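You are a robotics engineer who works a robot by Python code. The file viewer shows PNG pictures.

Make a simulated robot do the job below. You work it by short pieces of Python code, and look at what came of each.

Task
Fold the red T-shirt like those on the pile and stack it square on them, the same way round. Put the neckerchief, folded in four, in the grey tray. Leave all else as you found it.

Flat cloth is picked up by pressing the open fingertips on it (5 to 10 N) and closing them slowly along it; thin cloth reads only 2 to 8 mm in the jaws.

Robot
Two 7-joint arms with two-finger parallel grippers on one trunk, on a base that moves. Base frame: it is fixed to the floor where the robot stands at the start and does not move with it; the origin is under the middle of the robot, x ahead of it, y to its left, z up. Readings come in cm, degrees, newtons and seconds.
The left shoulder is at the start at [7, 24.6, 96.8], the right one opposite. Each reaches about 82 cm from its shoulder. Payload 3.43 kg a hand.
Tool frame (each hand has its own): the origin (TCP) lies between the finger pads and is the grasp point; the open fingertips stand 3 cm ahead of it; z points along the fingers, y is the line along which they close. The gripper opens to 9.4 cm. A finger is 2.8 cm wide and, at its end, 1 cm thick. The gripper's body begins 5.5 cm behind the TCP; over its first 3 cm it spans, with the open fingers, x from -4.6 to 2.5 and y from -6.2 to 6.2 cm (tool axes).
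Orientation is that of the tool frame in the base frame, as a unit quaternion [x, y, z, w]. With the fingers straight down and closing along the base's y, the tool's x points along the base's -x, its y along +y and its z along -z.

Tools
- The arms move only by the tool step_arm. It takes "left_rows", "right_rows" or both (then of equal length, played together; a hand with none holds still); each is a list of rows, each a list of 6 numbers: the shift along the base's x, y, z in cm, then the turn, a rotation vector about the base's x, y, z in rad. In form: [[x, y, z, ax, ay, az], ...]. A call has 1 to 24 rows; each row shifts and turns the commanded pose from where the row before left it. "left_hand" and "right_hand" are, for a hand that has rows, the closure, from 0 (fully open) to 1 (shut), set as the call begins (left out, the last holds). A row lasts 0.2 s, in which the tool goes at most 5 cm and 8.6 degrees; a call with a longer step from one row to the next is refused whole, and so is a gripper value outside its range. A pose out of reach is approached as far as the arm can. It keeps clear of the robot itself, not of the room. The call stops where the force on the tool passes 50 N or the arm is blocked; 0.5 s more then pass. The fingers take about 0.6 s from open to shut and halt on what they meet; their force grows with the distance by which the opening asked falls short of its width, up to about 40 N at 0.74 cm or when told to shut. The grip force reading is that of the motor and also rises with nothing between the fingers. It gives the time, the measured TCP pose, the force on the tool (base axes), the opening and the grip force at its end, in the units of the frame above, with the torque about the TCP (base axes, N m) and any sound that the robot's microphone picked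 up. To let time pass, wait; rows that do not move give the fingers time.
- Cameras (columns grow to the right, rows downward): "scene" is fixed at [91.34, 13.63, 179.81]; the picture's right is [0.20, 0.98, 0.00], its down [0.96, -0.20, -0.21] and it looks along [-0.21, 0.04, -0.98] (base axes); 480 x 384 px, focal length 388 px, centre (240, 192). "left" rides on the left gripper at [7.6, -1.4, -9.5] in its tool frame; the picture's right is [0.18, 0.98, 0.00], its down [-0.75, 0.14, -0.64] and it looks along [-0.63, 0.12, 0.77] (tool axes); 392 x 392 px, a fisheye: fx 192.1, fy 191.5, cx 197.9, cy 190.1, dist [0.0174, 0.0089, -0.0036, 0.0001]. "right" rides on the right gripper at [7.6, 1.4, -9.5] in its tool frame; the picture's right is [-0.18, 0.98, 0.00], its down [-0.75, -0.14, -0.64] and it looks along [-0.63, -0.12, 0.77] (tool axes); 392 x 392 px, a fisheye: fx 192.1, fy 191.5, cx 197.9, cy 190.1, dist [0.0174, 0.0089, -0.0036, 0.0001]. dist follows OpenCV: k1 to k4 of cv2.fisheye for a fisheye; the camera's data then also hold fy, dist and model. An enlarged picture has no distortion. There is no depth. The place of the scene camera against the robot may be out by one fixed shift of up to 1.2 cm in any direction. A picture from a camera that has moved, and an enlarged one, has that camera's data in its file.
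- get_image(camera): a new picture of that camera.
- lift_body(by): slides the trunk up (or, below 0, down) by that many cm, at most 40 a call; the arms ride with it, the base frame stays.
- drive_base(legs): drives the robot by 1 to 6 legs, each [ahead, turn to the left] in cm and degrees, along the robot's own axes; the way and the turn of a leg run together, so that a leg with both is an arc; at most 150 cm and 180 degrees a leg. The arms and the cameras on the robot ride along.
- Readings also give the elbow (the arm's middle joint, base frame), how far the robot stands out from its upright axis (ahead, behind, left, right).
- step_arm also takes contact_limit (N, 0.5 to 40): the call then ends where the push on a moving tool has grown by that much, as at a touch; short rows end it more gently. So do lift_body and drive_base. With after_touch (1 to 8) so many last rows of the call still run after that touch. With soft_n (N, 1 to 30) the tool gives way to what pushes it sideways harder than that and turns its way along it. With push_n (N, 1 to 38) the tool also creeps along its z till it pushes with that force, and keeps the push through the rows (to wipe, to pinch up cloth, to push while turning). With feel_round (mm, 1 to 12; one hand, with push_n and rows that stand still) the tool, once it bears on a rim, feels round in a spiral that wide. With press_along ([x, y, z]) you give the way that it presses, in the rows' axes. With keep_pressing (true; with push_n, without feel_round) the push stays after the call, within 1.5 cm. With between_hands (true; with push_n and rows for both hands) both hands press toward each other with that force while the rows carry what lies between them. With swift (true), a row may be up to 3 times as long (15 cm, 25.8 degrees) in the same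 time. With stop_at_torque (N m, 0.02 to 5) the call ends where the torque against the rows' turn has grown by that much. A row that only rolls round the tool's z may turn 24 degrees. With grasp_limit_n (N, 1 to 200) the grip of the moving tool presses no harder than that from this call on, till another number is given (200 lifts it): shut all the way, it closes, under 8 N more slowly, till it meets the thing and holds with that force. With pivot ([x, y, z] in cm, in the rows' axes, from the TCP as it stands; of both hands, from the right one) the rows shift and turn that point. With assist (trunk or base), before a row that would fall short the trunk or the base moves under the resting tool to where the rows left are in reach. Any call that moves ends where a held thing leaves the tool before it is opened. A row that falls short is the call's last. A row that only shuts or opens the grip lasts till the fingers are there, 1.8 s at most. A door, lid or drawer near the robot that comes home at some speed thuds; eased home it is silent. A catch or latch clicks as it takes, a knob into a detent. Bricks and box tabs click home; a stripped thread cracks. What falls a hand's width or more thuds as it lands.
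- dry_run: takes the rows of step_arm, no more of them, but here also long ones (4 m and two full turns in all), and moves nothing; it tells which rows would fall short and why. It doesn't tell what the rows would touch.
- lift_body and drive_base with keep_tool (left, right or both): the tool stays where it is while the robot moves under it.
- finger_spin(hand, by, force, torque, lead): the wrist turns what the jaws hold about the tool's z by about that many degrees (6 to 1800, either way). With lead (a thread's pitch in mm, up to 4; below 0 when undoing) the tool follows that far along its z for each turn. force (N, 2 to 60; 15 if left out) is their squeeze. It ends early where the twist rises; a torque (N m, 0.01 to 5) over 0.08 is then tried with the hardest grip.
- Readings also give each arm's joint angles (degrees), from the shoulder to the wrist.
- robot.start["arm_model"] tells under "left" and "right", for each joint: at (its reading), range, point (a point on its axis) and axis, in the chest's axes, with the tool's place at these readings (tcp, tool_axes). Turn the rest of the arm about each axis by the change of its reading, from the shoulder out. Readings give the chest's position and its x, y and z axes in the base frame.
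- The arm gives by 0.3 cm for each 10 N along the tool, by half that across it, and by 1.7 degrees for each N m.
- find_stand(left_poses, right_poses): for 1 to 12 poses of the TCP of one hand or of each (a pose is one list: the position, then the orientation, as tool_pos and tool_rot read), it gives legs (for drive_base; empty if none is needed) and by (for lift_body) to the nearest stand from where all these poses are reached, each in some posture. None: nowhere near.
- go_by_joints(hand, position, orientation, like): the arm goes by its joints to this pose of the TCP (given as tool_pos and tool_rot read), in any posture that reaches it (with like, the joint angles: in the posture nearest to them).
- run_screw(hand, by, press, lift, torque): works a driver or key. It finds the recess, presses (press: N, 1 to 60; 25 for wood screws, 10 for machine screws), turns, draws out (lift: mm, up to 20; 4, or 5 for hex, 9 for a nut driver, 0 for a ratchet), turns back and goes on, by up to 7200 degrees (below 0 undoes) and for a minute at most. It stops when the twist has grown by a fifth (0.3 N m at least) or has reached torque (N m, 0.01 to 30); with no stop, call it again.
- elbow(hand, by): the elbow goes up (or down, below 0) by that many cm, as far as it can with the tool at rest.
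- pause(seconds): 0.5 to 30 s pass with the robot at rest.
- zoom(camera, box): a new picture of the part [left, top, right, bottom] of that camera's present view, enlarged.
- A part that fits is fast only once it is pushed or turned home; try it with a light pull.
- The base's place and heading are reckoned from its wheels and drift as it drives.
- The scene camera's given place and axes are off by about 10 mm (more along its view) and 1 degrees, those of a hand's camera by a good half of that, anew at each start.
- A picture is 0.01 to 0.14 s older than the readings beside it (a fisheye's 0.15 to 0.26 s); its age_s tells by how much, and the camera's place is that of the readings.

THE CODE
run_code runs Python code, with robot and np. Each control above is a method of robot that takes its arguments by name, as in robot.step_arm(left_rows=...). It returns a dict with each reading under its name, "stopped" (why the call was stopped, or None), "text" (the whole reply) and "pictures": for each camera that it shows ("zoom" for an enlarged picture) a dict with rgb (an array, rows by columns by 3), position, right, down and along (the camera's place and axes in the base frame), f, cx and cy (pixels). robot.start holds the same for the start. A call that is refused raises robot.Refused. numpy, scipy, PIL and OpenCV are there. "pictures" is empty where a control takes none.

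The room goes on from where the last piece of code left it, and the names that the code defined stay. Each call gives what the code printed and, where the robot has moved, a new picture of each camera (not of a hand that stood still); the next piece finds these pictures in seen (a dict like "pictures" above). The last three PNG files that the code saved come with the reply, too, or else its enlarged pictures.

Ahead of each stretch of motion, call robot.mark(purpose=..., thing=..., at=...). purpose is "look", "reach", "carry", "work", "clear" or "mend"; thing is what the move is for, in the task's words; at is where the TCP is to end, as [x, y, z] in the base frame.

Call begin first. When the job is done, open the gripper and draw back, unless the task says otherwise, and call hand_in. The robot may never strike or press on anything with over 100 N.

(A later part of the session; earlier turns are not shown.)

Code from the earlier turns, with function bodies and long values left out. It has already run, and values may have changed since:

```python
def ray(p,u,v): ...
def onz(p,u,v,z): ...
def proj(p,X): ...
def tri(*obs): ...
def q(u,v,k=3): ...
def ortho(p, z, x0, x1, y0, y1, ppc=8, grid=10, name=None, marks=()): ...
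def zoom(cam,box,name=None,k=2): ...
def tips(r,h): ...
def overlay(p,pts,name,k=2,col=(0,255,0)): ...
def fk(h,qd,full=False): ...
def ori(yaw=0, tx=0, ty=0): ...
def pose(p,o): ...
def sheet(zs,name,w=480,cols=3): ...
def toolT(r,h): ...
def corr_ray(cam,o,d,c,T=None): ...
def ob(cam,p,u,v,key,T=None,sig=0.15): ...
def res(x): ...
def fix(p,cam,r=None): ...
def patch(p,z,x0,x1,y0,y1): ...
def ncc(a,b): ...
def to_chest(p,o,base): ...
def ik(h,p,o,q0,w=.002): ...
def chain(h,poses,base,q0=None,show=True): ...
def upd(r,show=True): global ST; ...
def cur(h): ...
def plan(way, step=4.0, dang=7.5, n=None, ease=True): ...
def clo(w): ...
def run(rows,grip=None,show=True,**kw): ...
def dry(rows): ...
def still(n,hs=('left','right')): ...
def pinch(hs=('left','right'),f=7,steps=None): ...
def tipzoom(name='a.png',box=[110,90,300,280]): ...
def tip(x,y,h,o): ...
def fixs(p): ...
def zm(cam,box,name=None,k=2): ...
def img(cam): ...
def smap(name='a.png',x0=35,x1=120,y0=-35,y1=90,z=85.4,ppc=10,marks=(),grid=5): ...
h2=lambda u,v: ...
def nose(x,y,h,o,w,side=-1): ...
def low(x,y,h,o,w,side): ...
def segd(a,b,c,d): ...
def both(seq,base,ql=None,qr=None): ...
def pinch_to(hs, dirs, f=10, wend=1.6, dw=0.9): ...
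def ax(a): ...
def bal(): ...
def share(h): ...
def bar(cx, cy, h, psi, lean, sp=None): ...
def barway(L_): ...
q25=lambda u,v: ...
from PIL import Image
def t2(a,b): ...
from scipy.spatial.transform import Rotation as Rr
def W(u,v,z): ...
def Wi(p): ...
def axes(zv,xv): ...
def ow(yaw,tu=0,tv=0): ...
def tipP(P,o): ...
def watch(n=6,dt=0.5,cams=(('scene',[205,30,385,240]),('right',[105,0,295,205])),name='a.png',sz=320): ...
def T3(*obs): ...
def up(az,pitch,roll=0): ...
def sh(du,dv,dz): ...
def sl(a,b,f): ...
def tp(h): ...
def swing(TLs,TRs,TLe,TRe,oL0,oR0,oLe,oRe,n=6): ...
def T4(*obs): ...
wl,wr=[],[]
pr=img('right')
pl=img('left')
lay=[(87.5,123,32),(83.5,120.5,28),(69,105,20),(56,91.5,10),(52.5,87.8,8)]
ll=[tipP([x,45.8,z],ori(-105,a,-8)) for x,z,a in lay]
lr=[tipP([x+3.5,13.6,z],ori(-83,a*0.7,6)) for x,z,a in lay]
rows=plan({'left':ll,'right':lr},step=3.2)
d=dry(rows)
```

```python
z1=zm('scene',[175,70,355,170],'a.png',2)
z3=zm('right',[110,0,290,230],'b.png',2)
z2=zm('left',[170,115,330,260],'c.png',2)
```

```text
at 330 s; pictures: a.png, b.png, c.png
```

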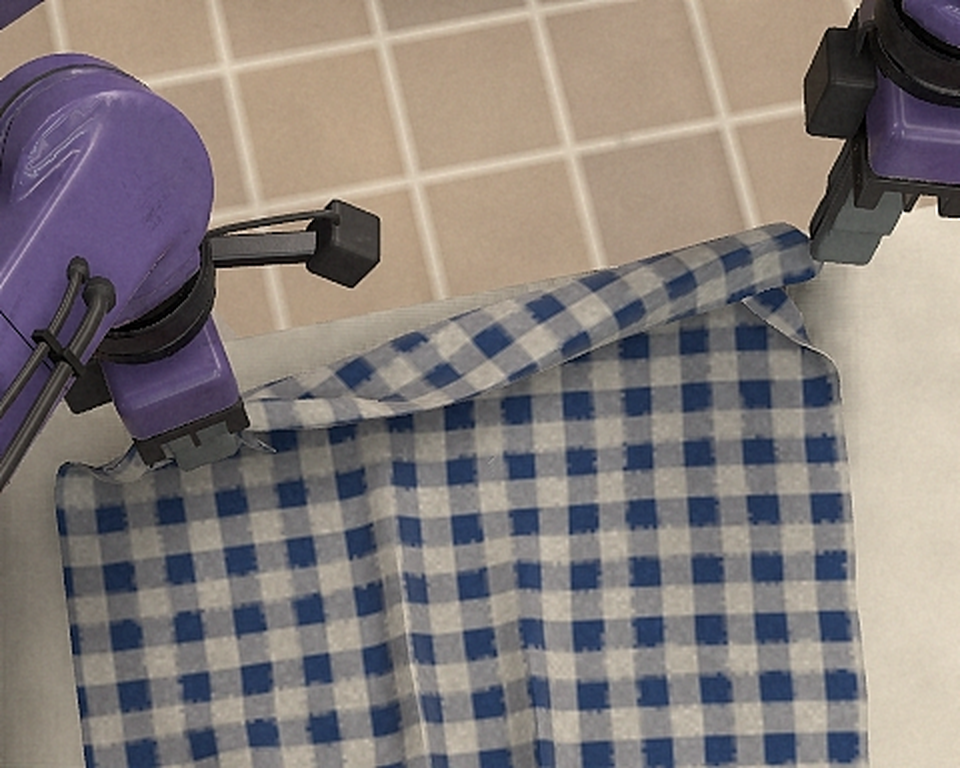

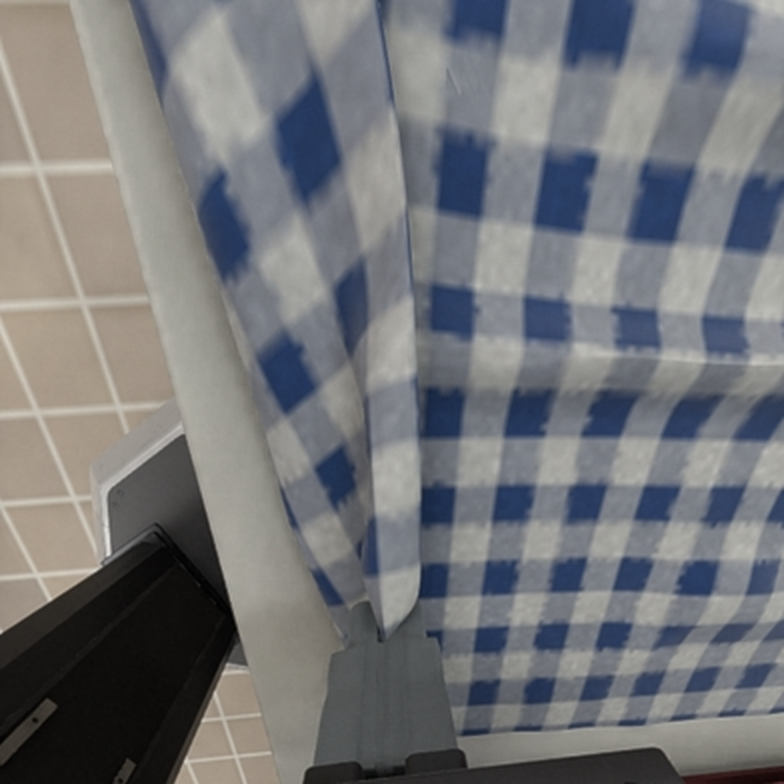

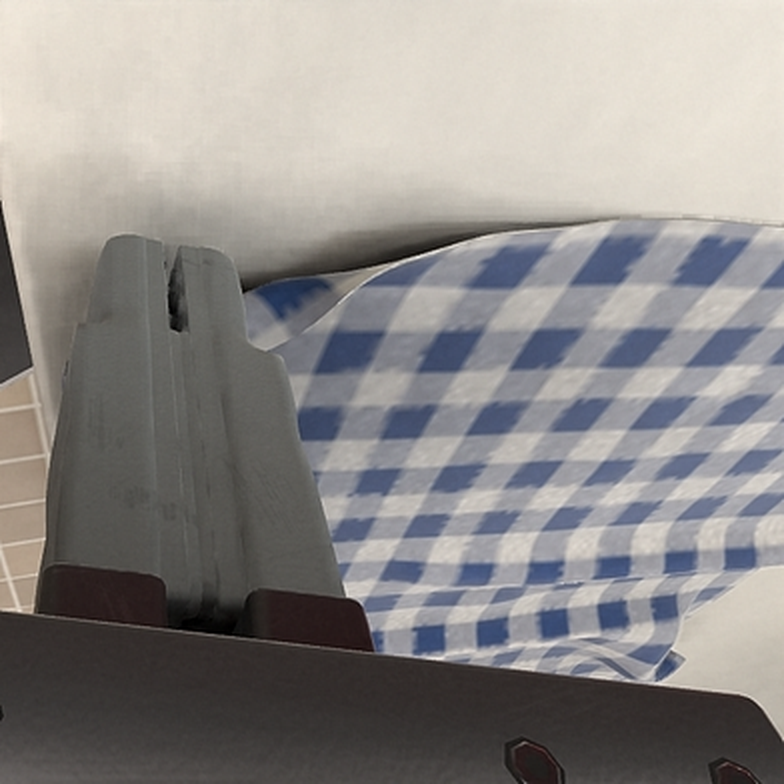

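```python
robot.mark(purpose='clear',thing='neckerchief',at=[55,12,98])
r=run(still(3),grip={'left':4.0,'right':4.5},show=False)
w={'left':[tipP([52,46.3,90.5],ori(-103,6,-6)),tipP([52.5,46,95],ori(-97,0,0))],'right':[tipP([55,13.6,90.5],ori(-84,4,5)),tipP([55,12,95],ori(-88,0,2))]}
r=run(plan(w,step=2.5))
upd(robot.pause(seconds=1.0),False)
z1=zm('scene',[165,70,365,235],'a.png',2)
z3=zm('right',[90,20,310,235],'b.png',2)
z2=zm('left',[100,60,340,260],'c.png',2)
```

```text
t 332.8 stopped None base [33.24, -1.39, 26.0] chest [33.3, -1.28, 118.81]
  left [52.5, 46.07, 98.09] z [ 0.  0. -1.] y [ 0.99 -0.13  0.  ] F [0.2, 0.1, -0.8] w 4.06 gf 0.1 q [101.3, 88.0, 75.4, 128.7, -58.4, -105.6, -49.4] el [19.4, 51.4, 118.8]
  right [54.95, 11.87, 98.01] z [-0.    0.03 -1.  ] y [1.   0.04 0.  ] F [0.5, -0.5, 0.5] w 4.45 gf 0.0 q [89.8, 16.9, 86.7, 130.3, 53.6, 104.2, 15.0] el [78.6, -12.6, 118.6]
at 334 s; pictures: scene, right, left, a.png, b.png, c.png
```

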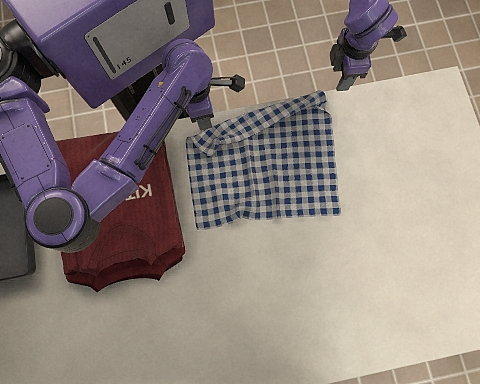

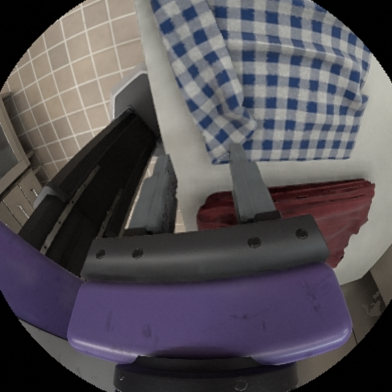

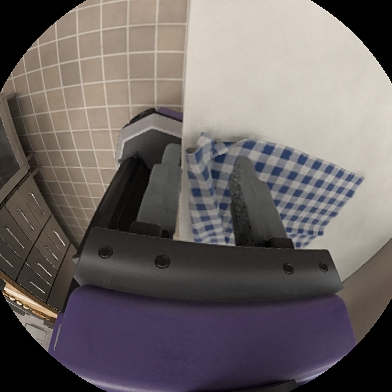

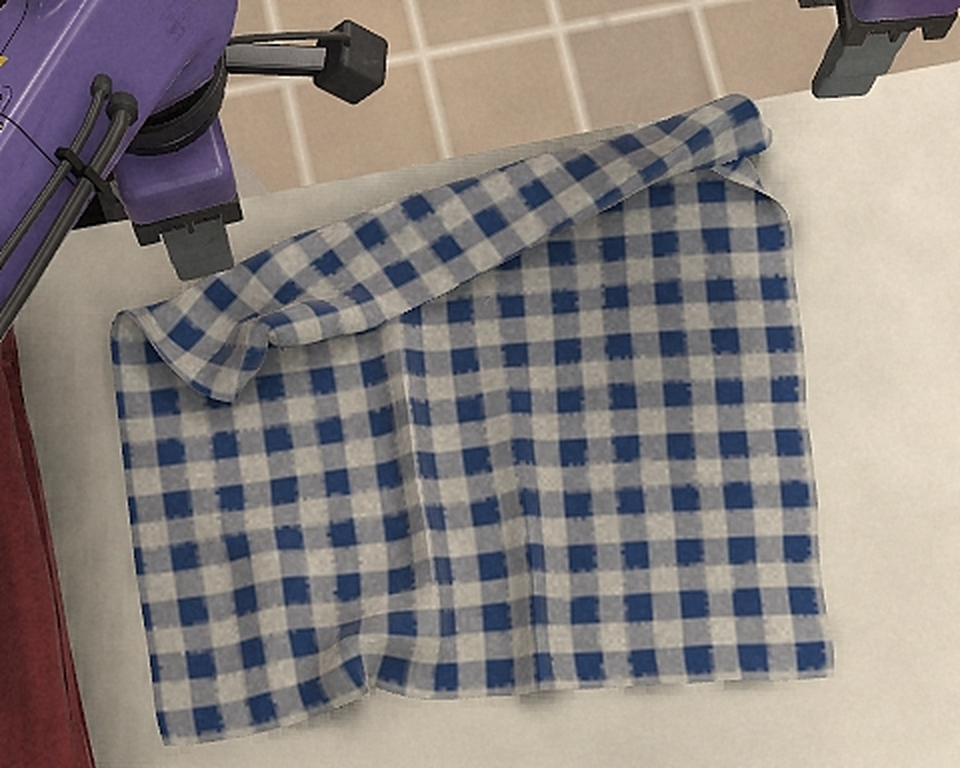

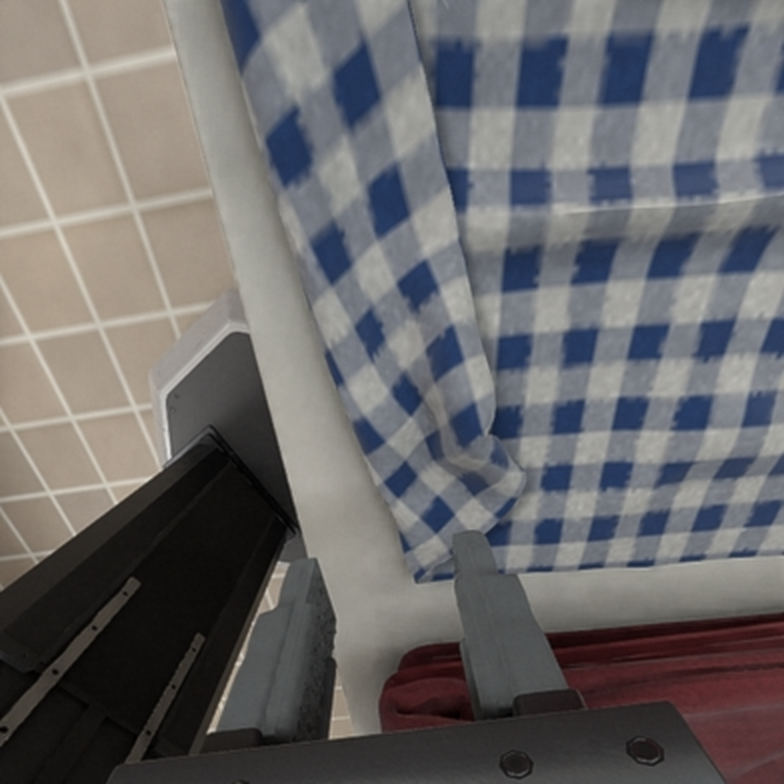

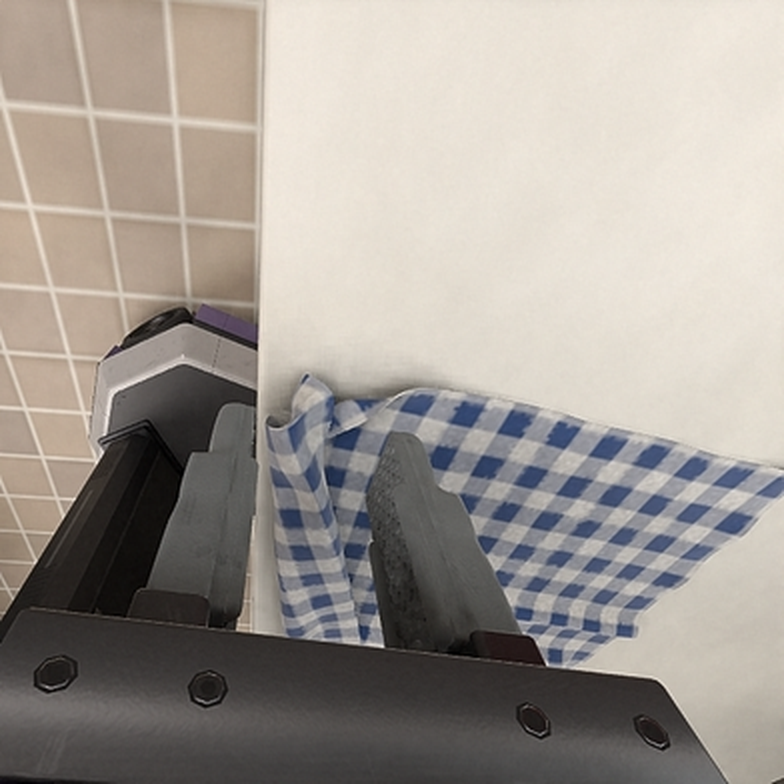

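```python
z2=zm('left',[175,120,235,185],'a.png',2)
z1=zm('scene',[295,80,345,125],'b.png',2)
z4=zm('scene',[180,115,245,165],'c.png',2)
```

```text
at 334 s; pictures: a.png, b.png, c.png
```

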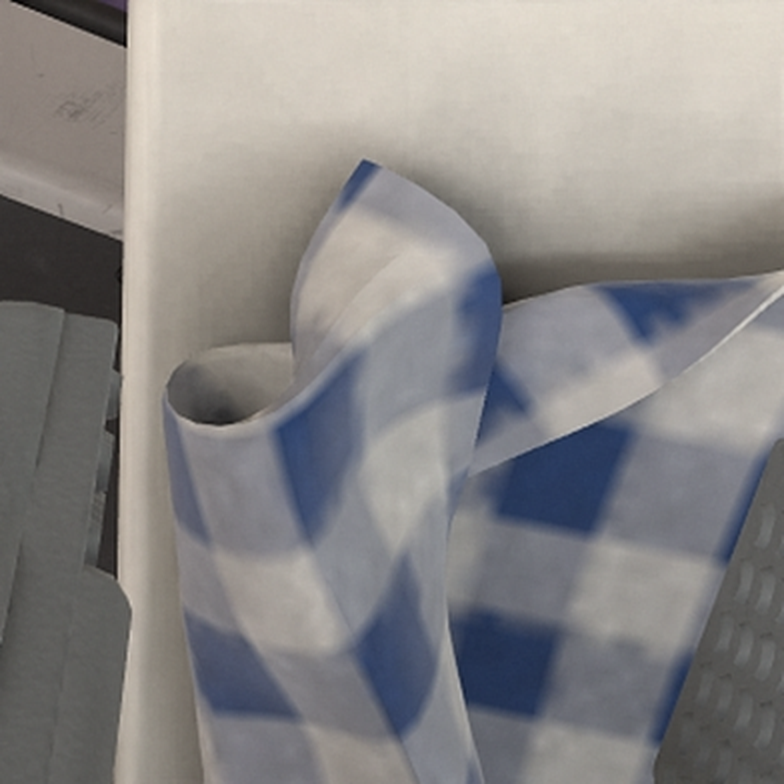

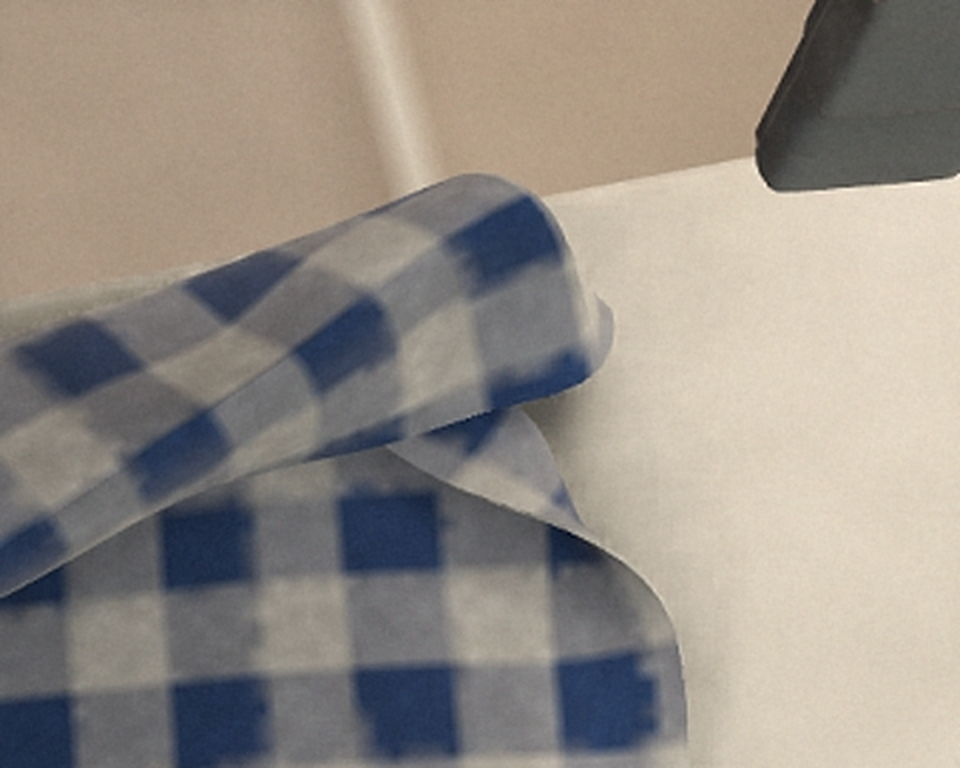

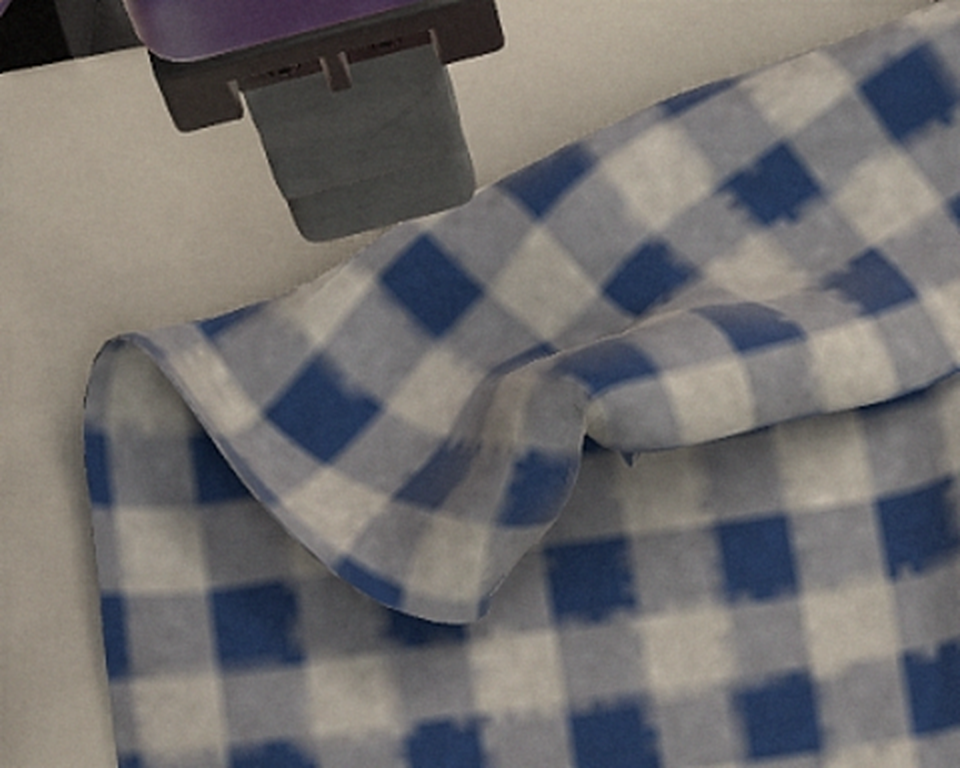

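```python
oBr=ori(-68,-6,0); oP=ori(-90,0,0)
wr=[tipP([62,12.3,92.5],ori(-72,-4,0)),tipP([63.8,12.3,89],oBr),tipP([63.8,12.3,85.75],oBr)]
wl=[tipP([68,33,93],ori(-92,0,0)),tipP([74,29,89],oP),tipP([74,29,85.75],oP)]
rows=plan({'left':wl,'right':wr},step=3.5); d=dry(rows)
test=plan({'left':wl+[tipP([87,29,85.1],oP)]+[tipP([87,29,85.1],oP)],'right':wr+[wr[-1]]+[tipP([54,9,85.6],ori(-60,-6,0))]},step=3.5); d2=dry(test)
if 'every row' in d['text'] and 'every row' in d2['text']:
    robot.mark(purpose='reach',thing='neckerchief',at=list(np.round(wl[-1][0],1)))
    r=run(rows,grip={'left':4.5,'right':0.3})
    z3=zm('right',[90,60,300,235],'b.png',2)
```

```text
11 rows: every row is in reach
18 rows: every row is in reach
t 336.6 stopped None base [33.24, -1.39, 26.0] chest [33.37, -1.33, 118.77]
  left [74.07, 28.98, 88.71] z [ 0.  0. -1.] y [ 1. -0.  0.] F [0.5, 0.2, -0.4] w 4.52 gf 0.0 q [85.5, 30.9, 77.9, 94.2, -68.4, -90.5, -25.2] el [46.69, 46.6, 116.1]
  right [64.15, 12.32, 88.72] z [-0.1  -0.   -0.99] y [ 0.92  0.38 -0.1 ] F [0.6, -0.5, 0.6] w 0.27 gf 0.0 q [84.1, 26.4, 76.2, 117.0, 56.6, 89.7, -20.8] el [79.3, -17.5, 115.3]
at 337 s; pictures: scene, right, left, b.png
```

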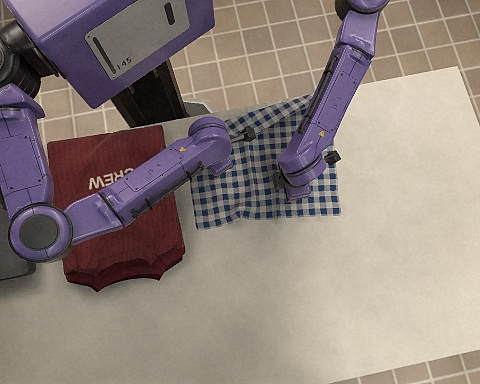

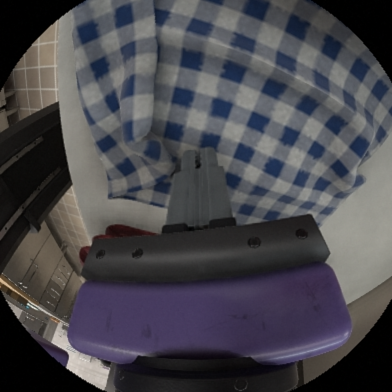

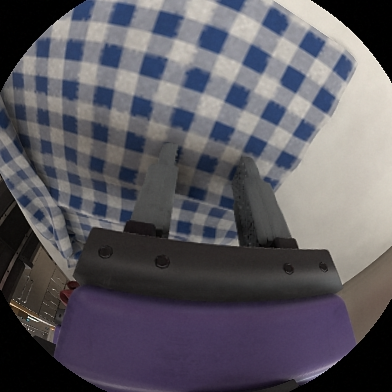

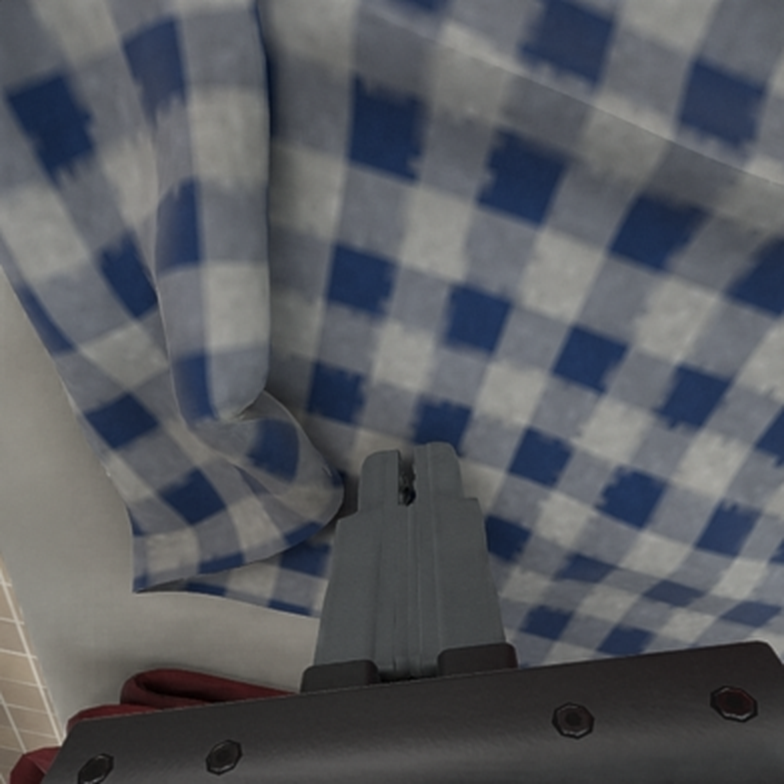

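```python
robot.mark(purpose='work',thing='neckerchief',at=[87,29,88.1])
r=run({'left':np.array([[0,0,-0.4,0,0,0],[0]*6,[0]*6])},push_n=6,keep_pressing=True)
rows={'left':np.array([[0.6,0,0,0,0,0]]+[[1.18,0,0,0,0,0]]*10+[[0.6,0,0,0,0,0]])}
r=run(rows,push_n=6,keep_pressing=True)
z3=zm('right',[60,30,300,235],'b.png',2)
z1=zm('scene',[165,90,375,285],'a.png',2)
```

```text
t 337.5 stopped None base [33.24, -1.39, 26.0] chest [33.26, -1.37, 118.79]
  left [74.04, 28.97, 88.09] z [ 0.  0. -1.] y [1. 0. 0.] F [1.5, 1.3, 8.3] w 4.52 gf 0.0 q [84.9, 30.6, 77.5, 93.6, -69.1, -89.6, -25.8] el [46.8, 46.5, 115.8]
  right [64.09, 12.29, 88.8] z [-0.1  -0.   -0.99] y [ 0.92  0.37 -0.1 ] F [0.5, -0.3, 0.4] w 0.27 gf 0.1 q [84.1, 26.4, 76.2, 117.0, 56.5, 89.7, -20.7] el [79.3, -17.5, 115.3]
t 340.4 stopped None base [33.24, -1.39, 26.0] chest [33.24, -1.38, 118.78]
  left [86.93, 28.97, 88.08] z [ 0.  0. -1.] y [ 1. -0.  0.] F [-1.5, -0.5, 6.5] w 4.56 gf 0.1 q [82.4, 3.7, 79.8, 46.4, -60.8, -92.0, -45.8] el [54.9, 35.6, 114.4]
  right [64.07, 12.28, 88.8] z [-0.1  -0.   -0.99] y [ 0.92  0.37 -0.1 ] F [0.6, 0.0, 0.1] w 0.27 gf 0.1 q [84.1, 26.4, 76.2, 117.0, 56.6, 89.7, -20.7] el [79.3, -17.5, 115.3]
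at 341 s; pictures: scene, left, b.png, a.png
```

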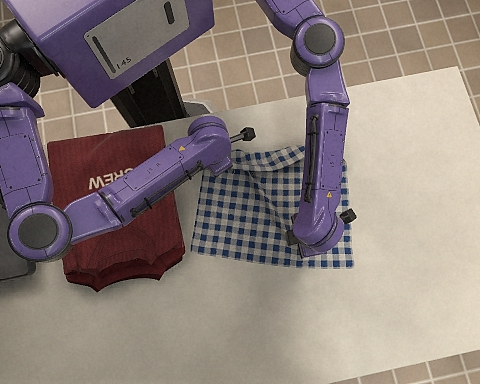

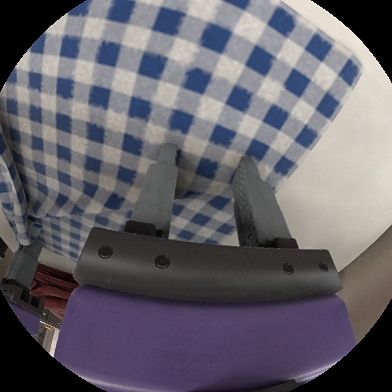

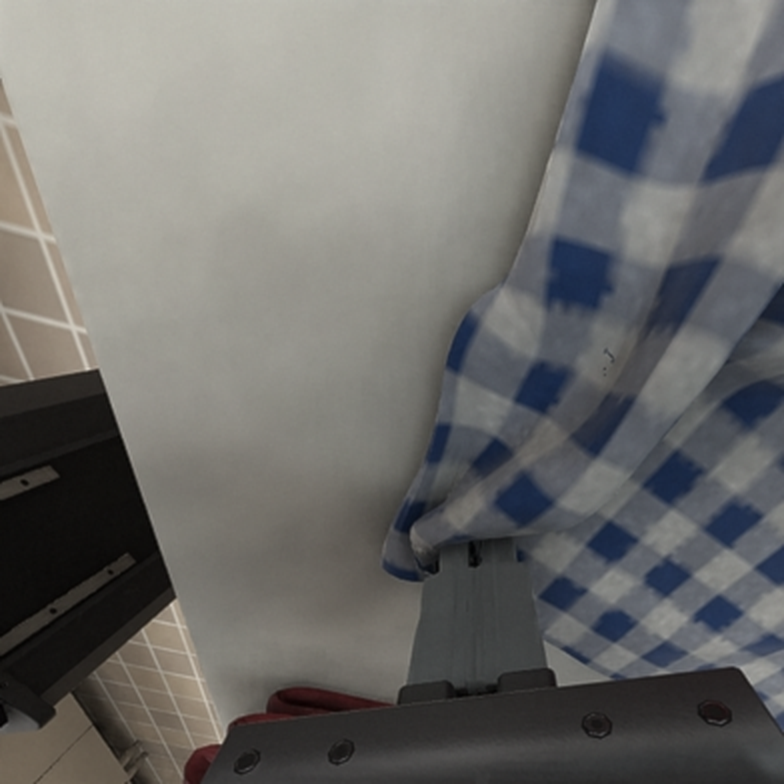

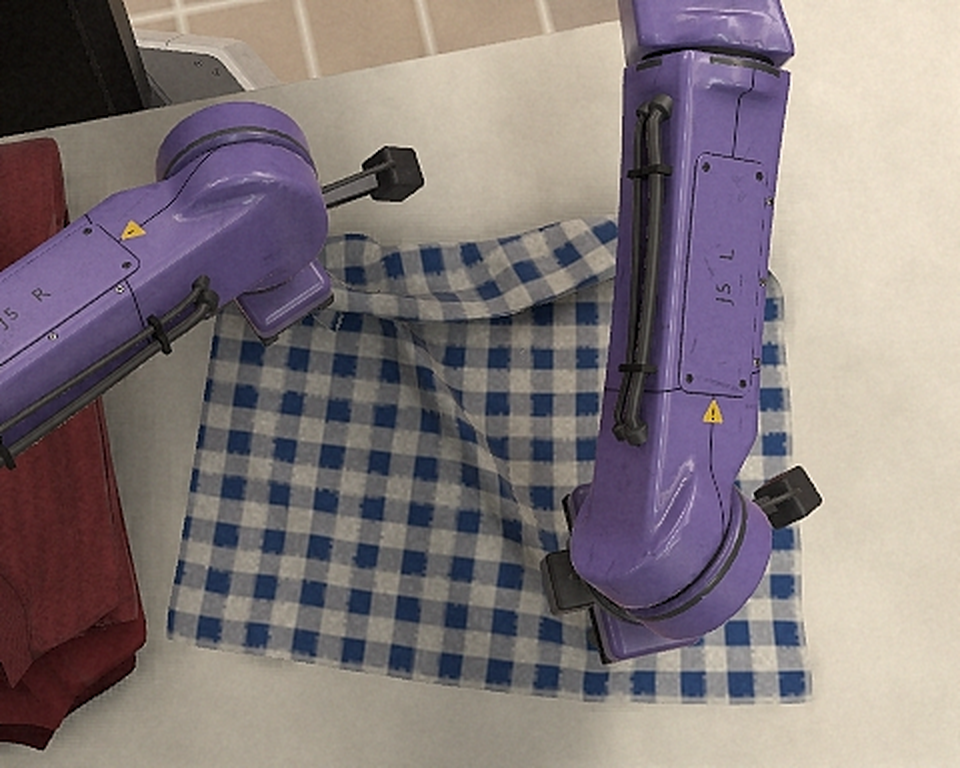

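```python
z3=zm('right',[140,95,260,225],'b.png',2)
z2=zm('left',[0,190,100,300],'c.png',2)
z1=zm('scene',[190,130,280,200],'a.png',2)
```

```text
at 341 s; pictures: b.png, c.png, a.png
```

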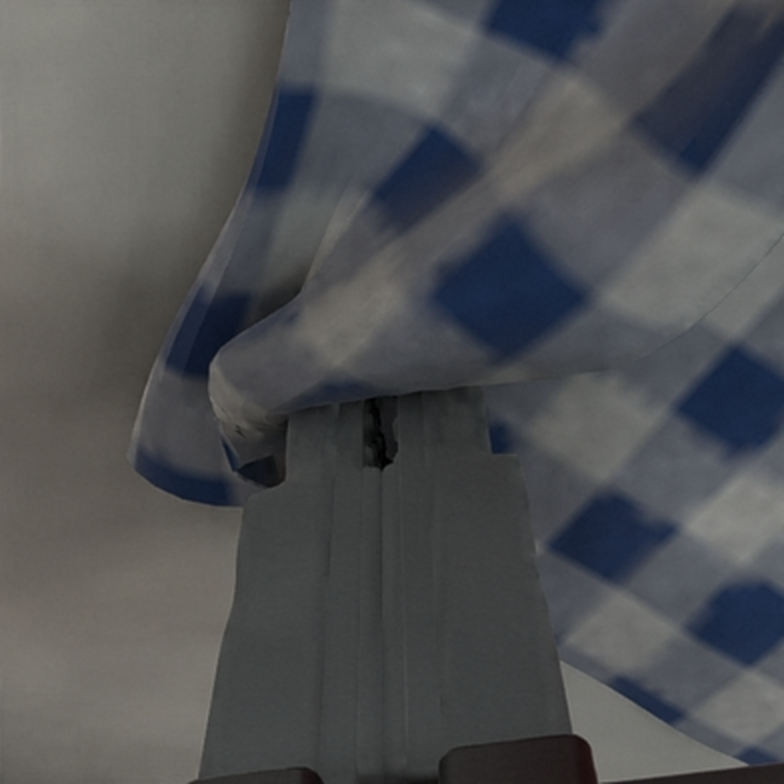

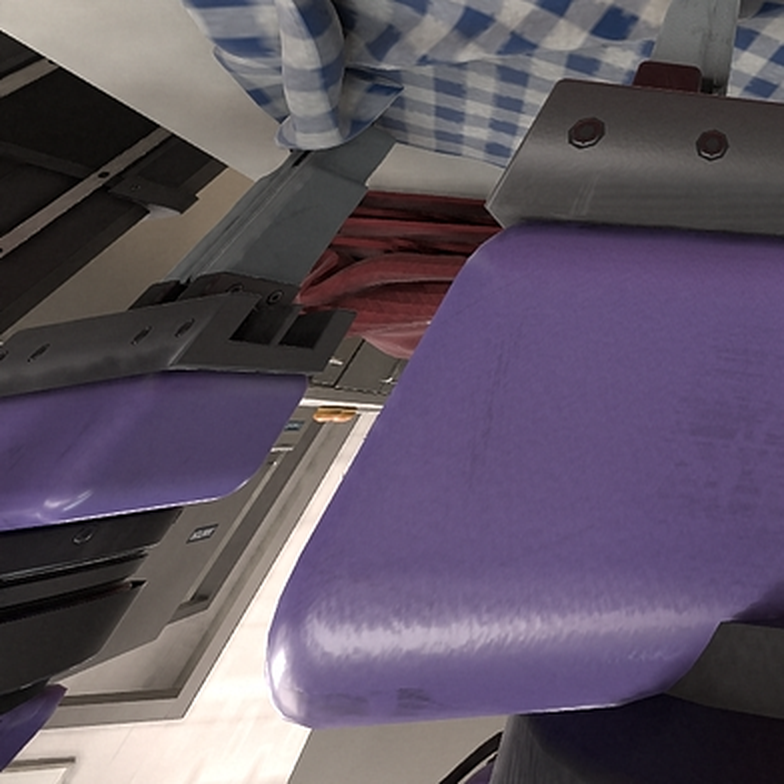

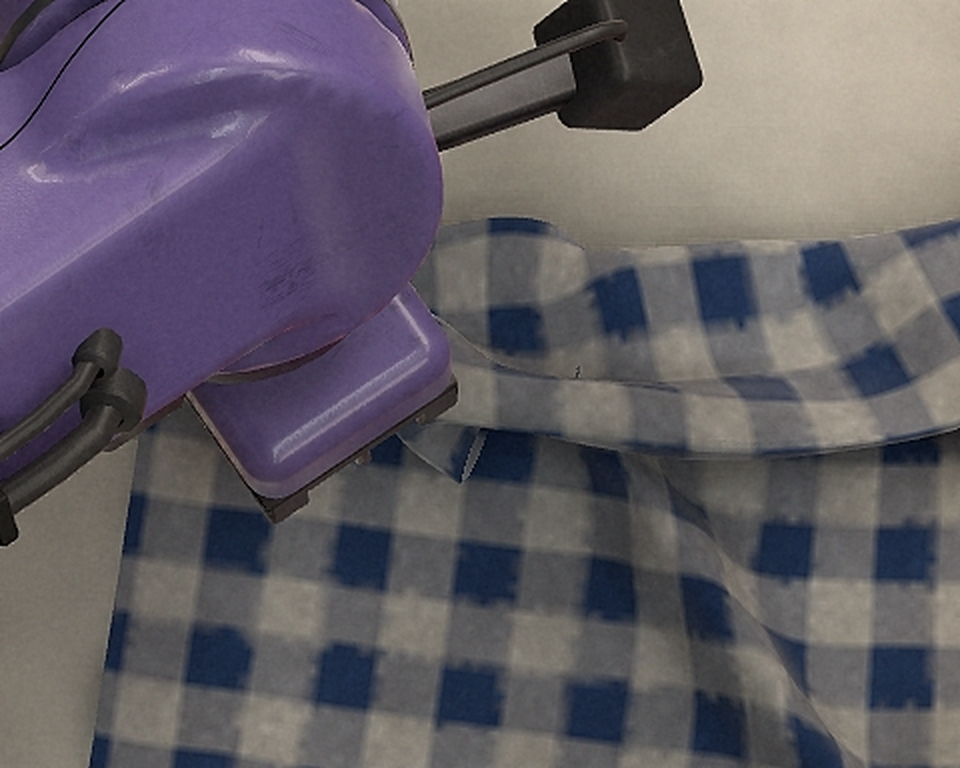

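```python
w=[tipP([60.5,10.6,85.75],ori(-62,-2,0)),tipP([57,8.8,86.0],ori(-60,3,2))]
rows=plan({'right':w},step=1.2); d=dry(rows)
if 'every row' in d['text']:
    robot.mark(purpose='work',thing='neckerchief',at=list(np.round(w[-1][0],1)))
    r=run(rows)
    z3=zm('right',[90,30,310,235],'b.png',2)
    z2=zm('left',[0,190,100,300],'c.png',2)
    z1=zm('scene',[165,90,375,285],'a.png',2)
```

```text
8 rows: every row is in reach
t 342.6 stopped None base [33.24, -1.39, 26.0] chest [33.24, -1.38, 118.76]
  left [86.94, 28.97, 88.08] z [ 0.  0. -1.] y [ 1. -0. -0.] F [-1.3, 0.0, 6.4] w 4.56 gf 0.1 q [82.4, 3.6, 79.8, 46.4, -60.7, -92.0, -45.8] el [54.9, 35.6, 114.4]
  right [56.86, 8.66, 88.96] z [ 0.05  0.04 -1.  ] y [0.86 0.5  0.06] F [0.8, -0.3, 0.4] w 0.27 gf 0.1 q [86.4, 21.4, 70.7, 132.7, 41.5, 93.5, -7.2] el [79.0, -15.1, 116.0]
at 343 s; pictures: scene, right, b.png, c.png, a.png
```

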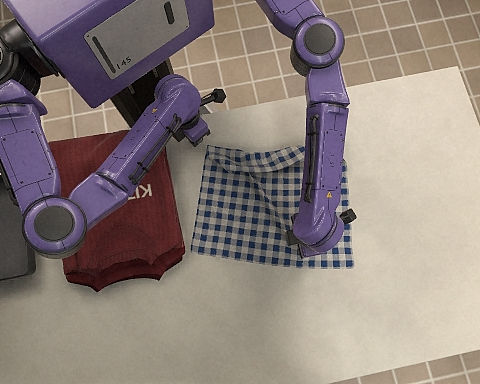

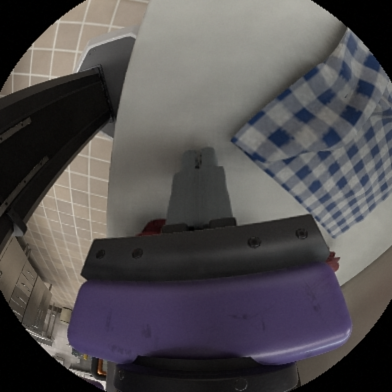

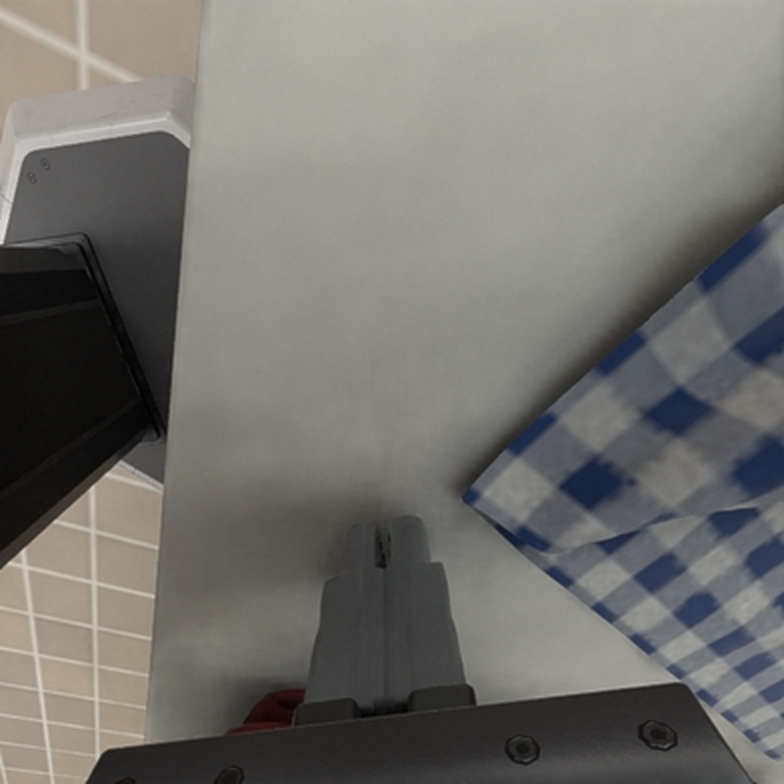

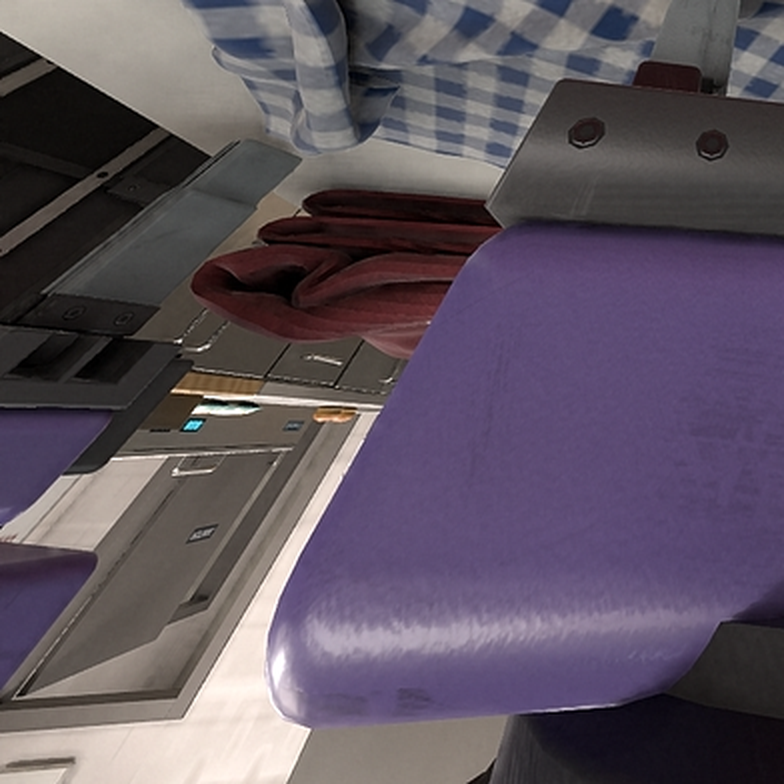

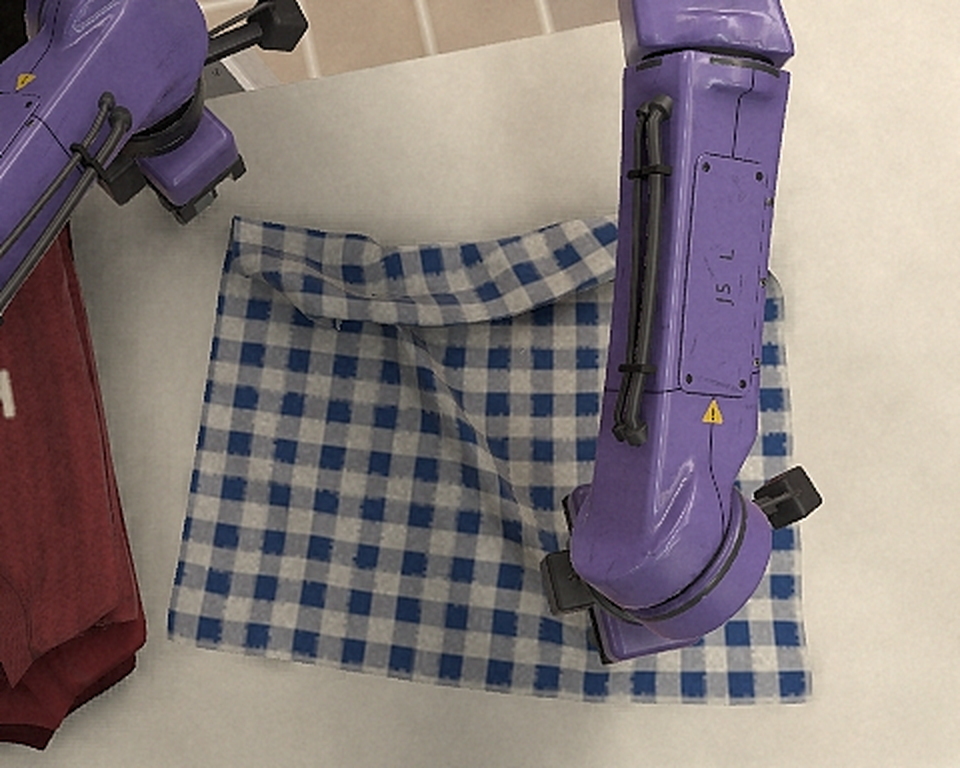

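```python
z1=zm('scene',[195,130,275,190],'a.png',2)
z3=zm('right',[220,20,390,200],'b.png',2)
z2=zm('left',[0,205,55,262],'c.png',2)
```

```text
at 343 s; pictures: a.png, b.png, c.png
```

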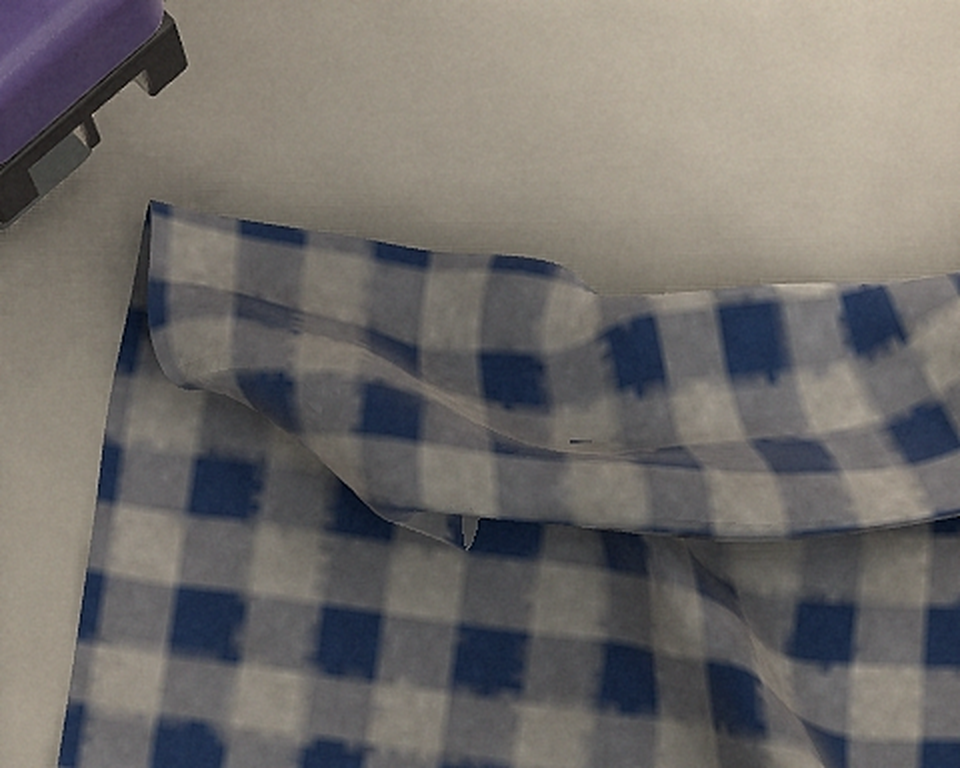

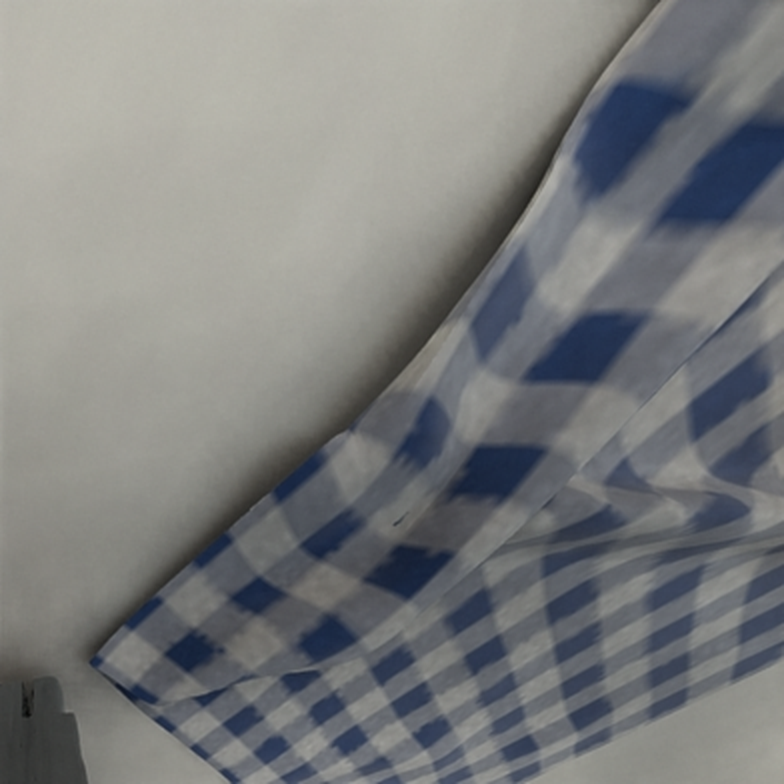

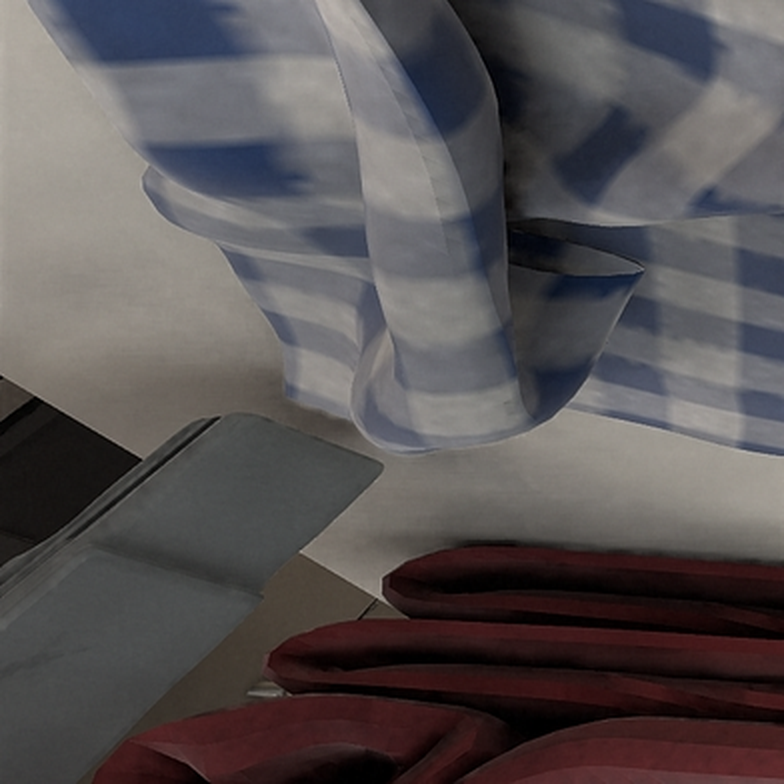

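```python
print('ear',T4((z1,(468,548)),(z2,(643,268))))
for nm,a,b in [('corner',(150,203),(92,663)),('s1',(263,395),(255,595)),('s1b',(263,395),(330,640)),('s2',(390,410),(330,640)),('s2b',(390,410),(405,568)),('s3',(512,378),(330,537)),('s3b',(512,378),(420,430)),('s4',(636,352),(420,430)),('s5',(752,338),(500,305)),('s6',(872,322),(625,135)),('e1',(800,455),(583,348)),('e2',(665,462),(497,472)),('e3',(540,455),(405,568)),('e4',(922,432),(720,175)),('poke',(580,441),(400,520))]:
    print(nm,T4((z1,a),(z3,b)))
smap('a.png',50,100,-5,55,85.6,15)
```

```text
ear (array([67.5, 17.2, 85.3]), [0.42, 0.42])
corner (array([58.4, 11.9, 86.4]), [0.44, 0.44])
s1 (array([63.1, 14.6, 85.7]), [0.82, 0.82])
s1b (array([64.1, 14.5, 88.7]), [0.7, 0.7])
s2 (array([64.7, 15.8, 88.2]), [0.56, 0.56])
s2b (array([64.7, 16.9, 88.5]), [0.59, 0.59])
s3 (array([63.9, 18.4, 86.1]), [0.65, 0.65])
s3b (array([63.8, 19.6, 86.6]), [0.67, 0.67])
s4 (array([64.1, 21.1, 86.2]), [0.6, 0.6])
s5 (array([64.1, 23.6, 85.6]), [0.6, 0.6])
s6 (array([64.3, 26.2, 85.3]), [0.6, 0.6])
e1 (array([66.9, 23.9, 85.9]), [0.69, 0.69])
e2 (array([66.7, 21.1, 86.8]), [0.64, 0.64])
e3 (array([66.1, 18.4, 87.2]), [0.74, 0.74])
e4 (array([66.9, 26.7, 85.5]), [0.62, 0.62])
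poke (array([65.7, 19.5, 86.2]), [0.66, 0.66])
at 343 s; pictures: a.png
```

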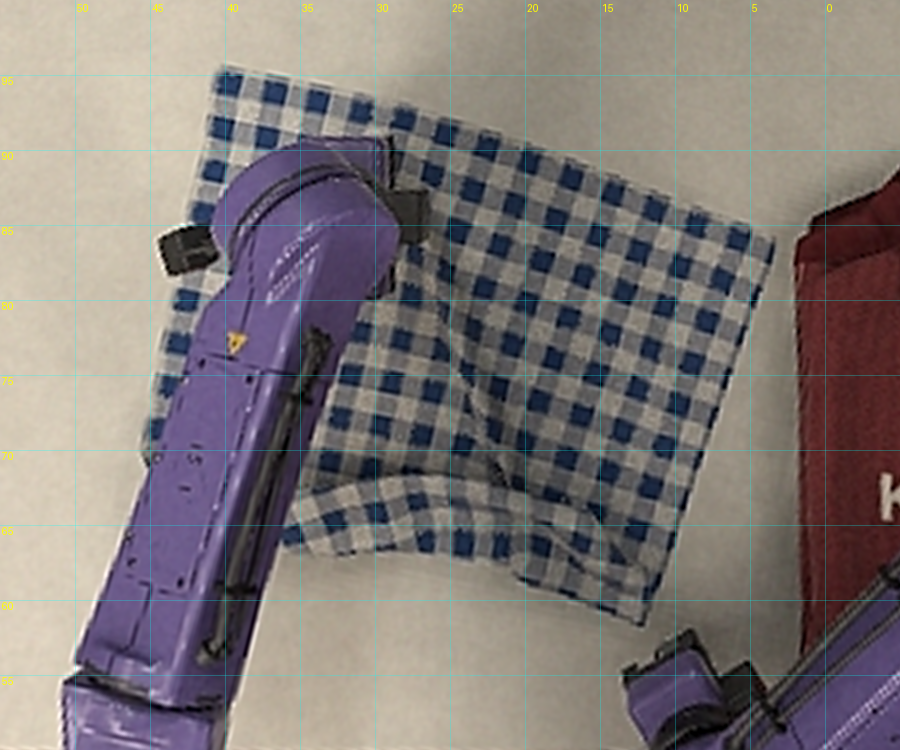

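```python
oF=Rr.from_euler('z',-18,degrees=True)*ori(-90,-12,0)
w=[tipP([58.5,10.5,91],ori(-75,0,0)),tipP([66.5,16.2,92],oF)]
rows=plan({'right':w},step=3); d=dry(rows)
if 'every row' in d['text']:
    robot.mark(purpose='mend',thing='neckerchief',at=list(np.round(w[-1][0],1)))
    r=run(rows,grip={'right':4.2})
    z3=zm('right',[120,70,290,230],'b.png',2)
    z2=zm('left',[0,205,55,262],'c.png',2)
```

```text
8 rows: every row is in reach
t 344.6 stopped None base [33.24, -1.4, 26.0] chest [33.25, -1.38, 118.77]
  left [86.94, 28.97, 88.08] z [ 0.  0. -1.] y [ 1. -0.  0.] F [-1.4, -0.5, 6.4] w 4.56 gf 0.0 q [82.4, 3.6, 79.8, 46.4, -60.7, -92.0, -45.8] el [54.9, 35.6, 114.4]
  right [67.09, 16.12, 94.96] z [-0.2   0.06 -0.98] y [ 0.93 -0.3  -0.21] F [0.2, -0.9, 0.0] w 4.17 gf 0.0 q [81.4, 26.4, 89.8, 109.2, 61.5, 98.1, 6.3] el [79.2, -17.5, 114.7]
at 345 s; pictures: scene, right, b.png, c.png
```

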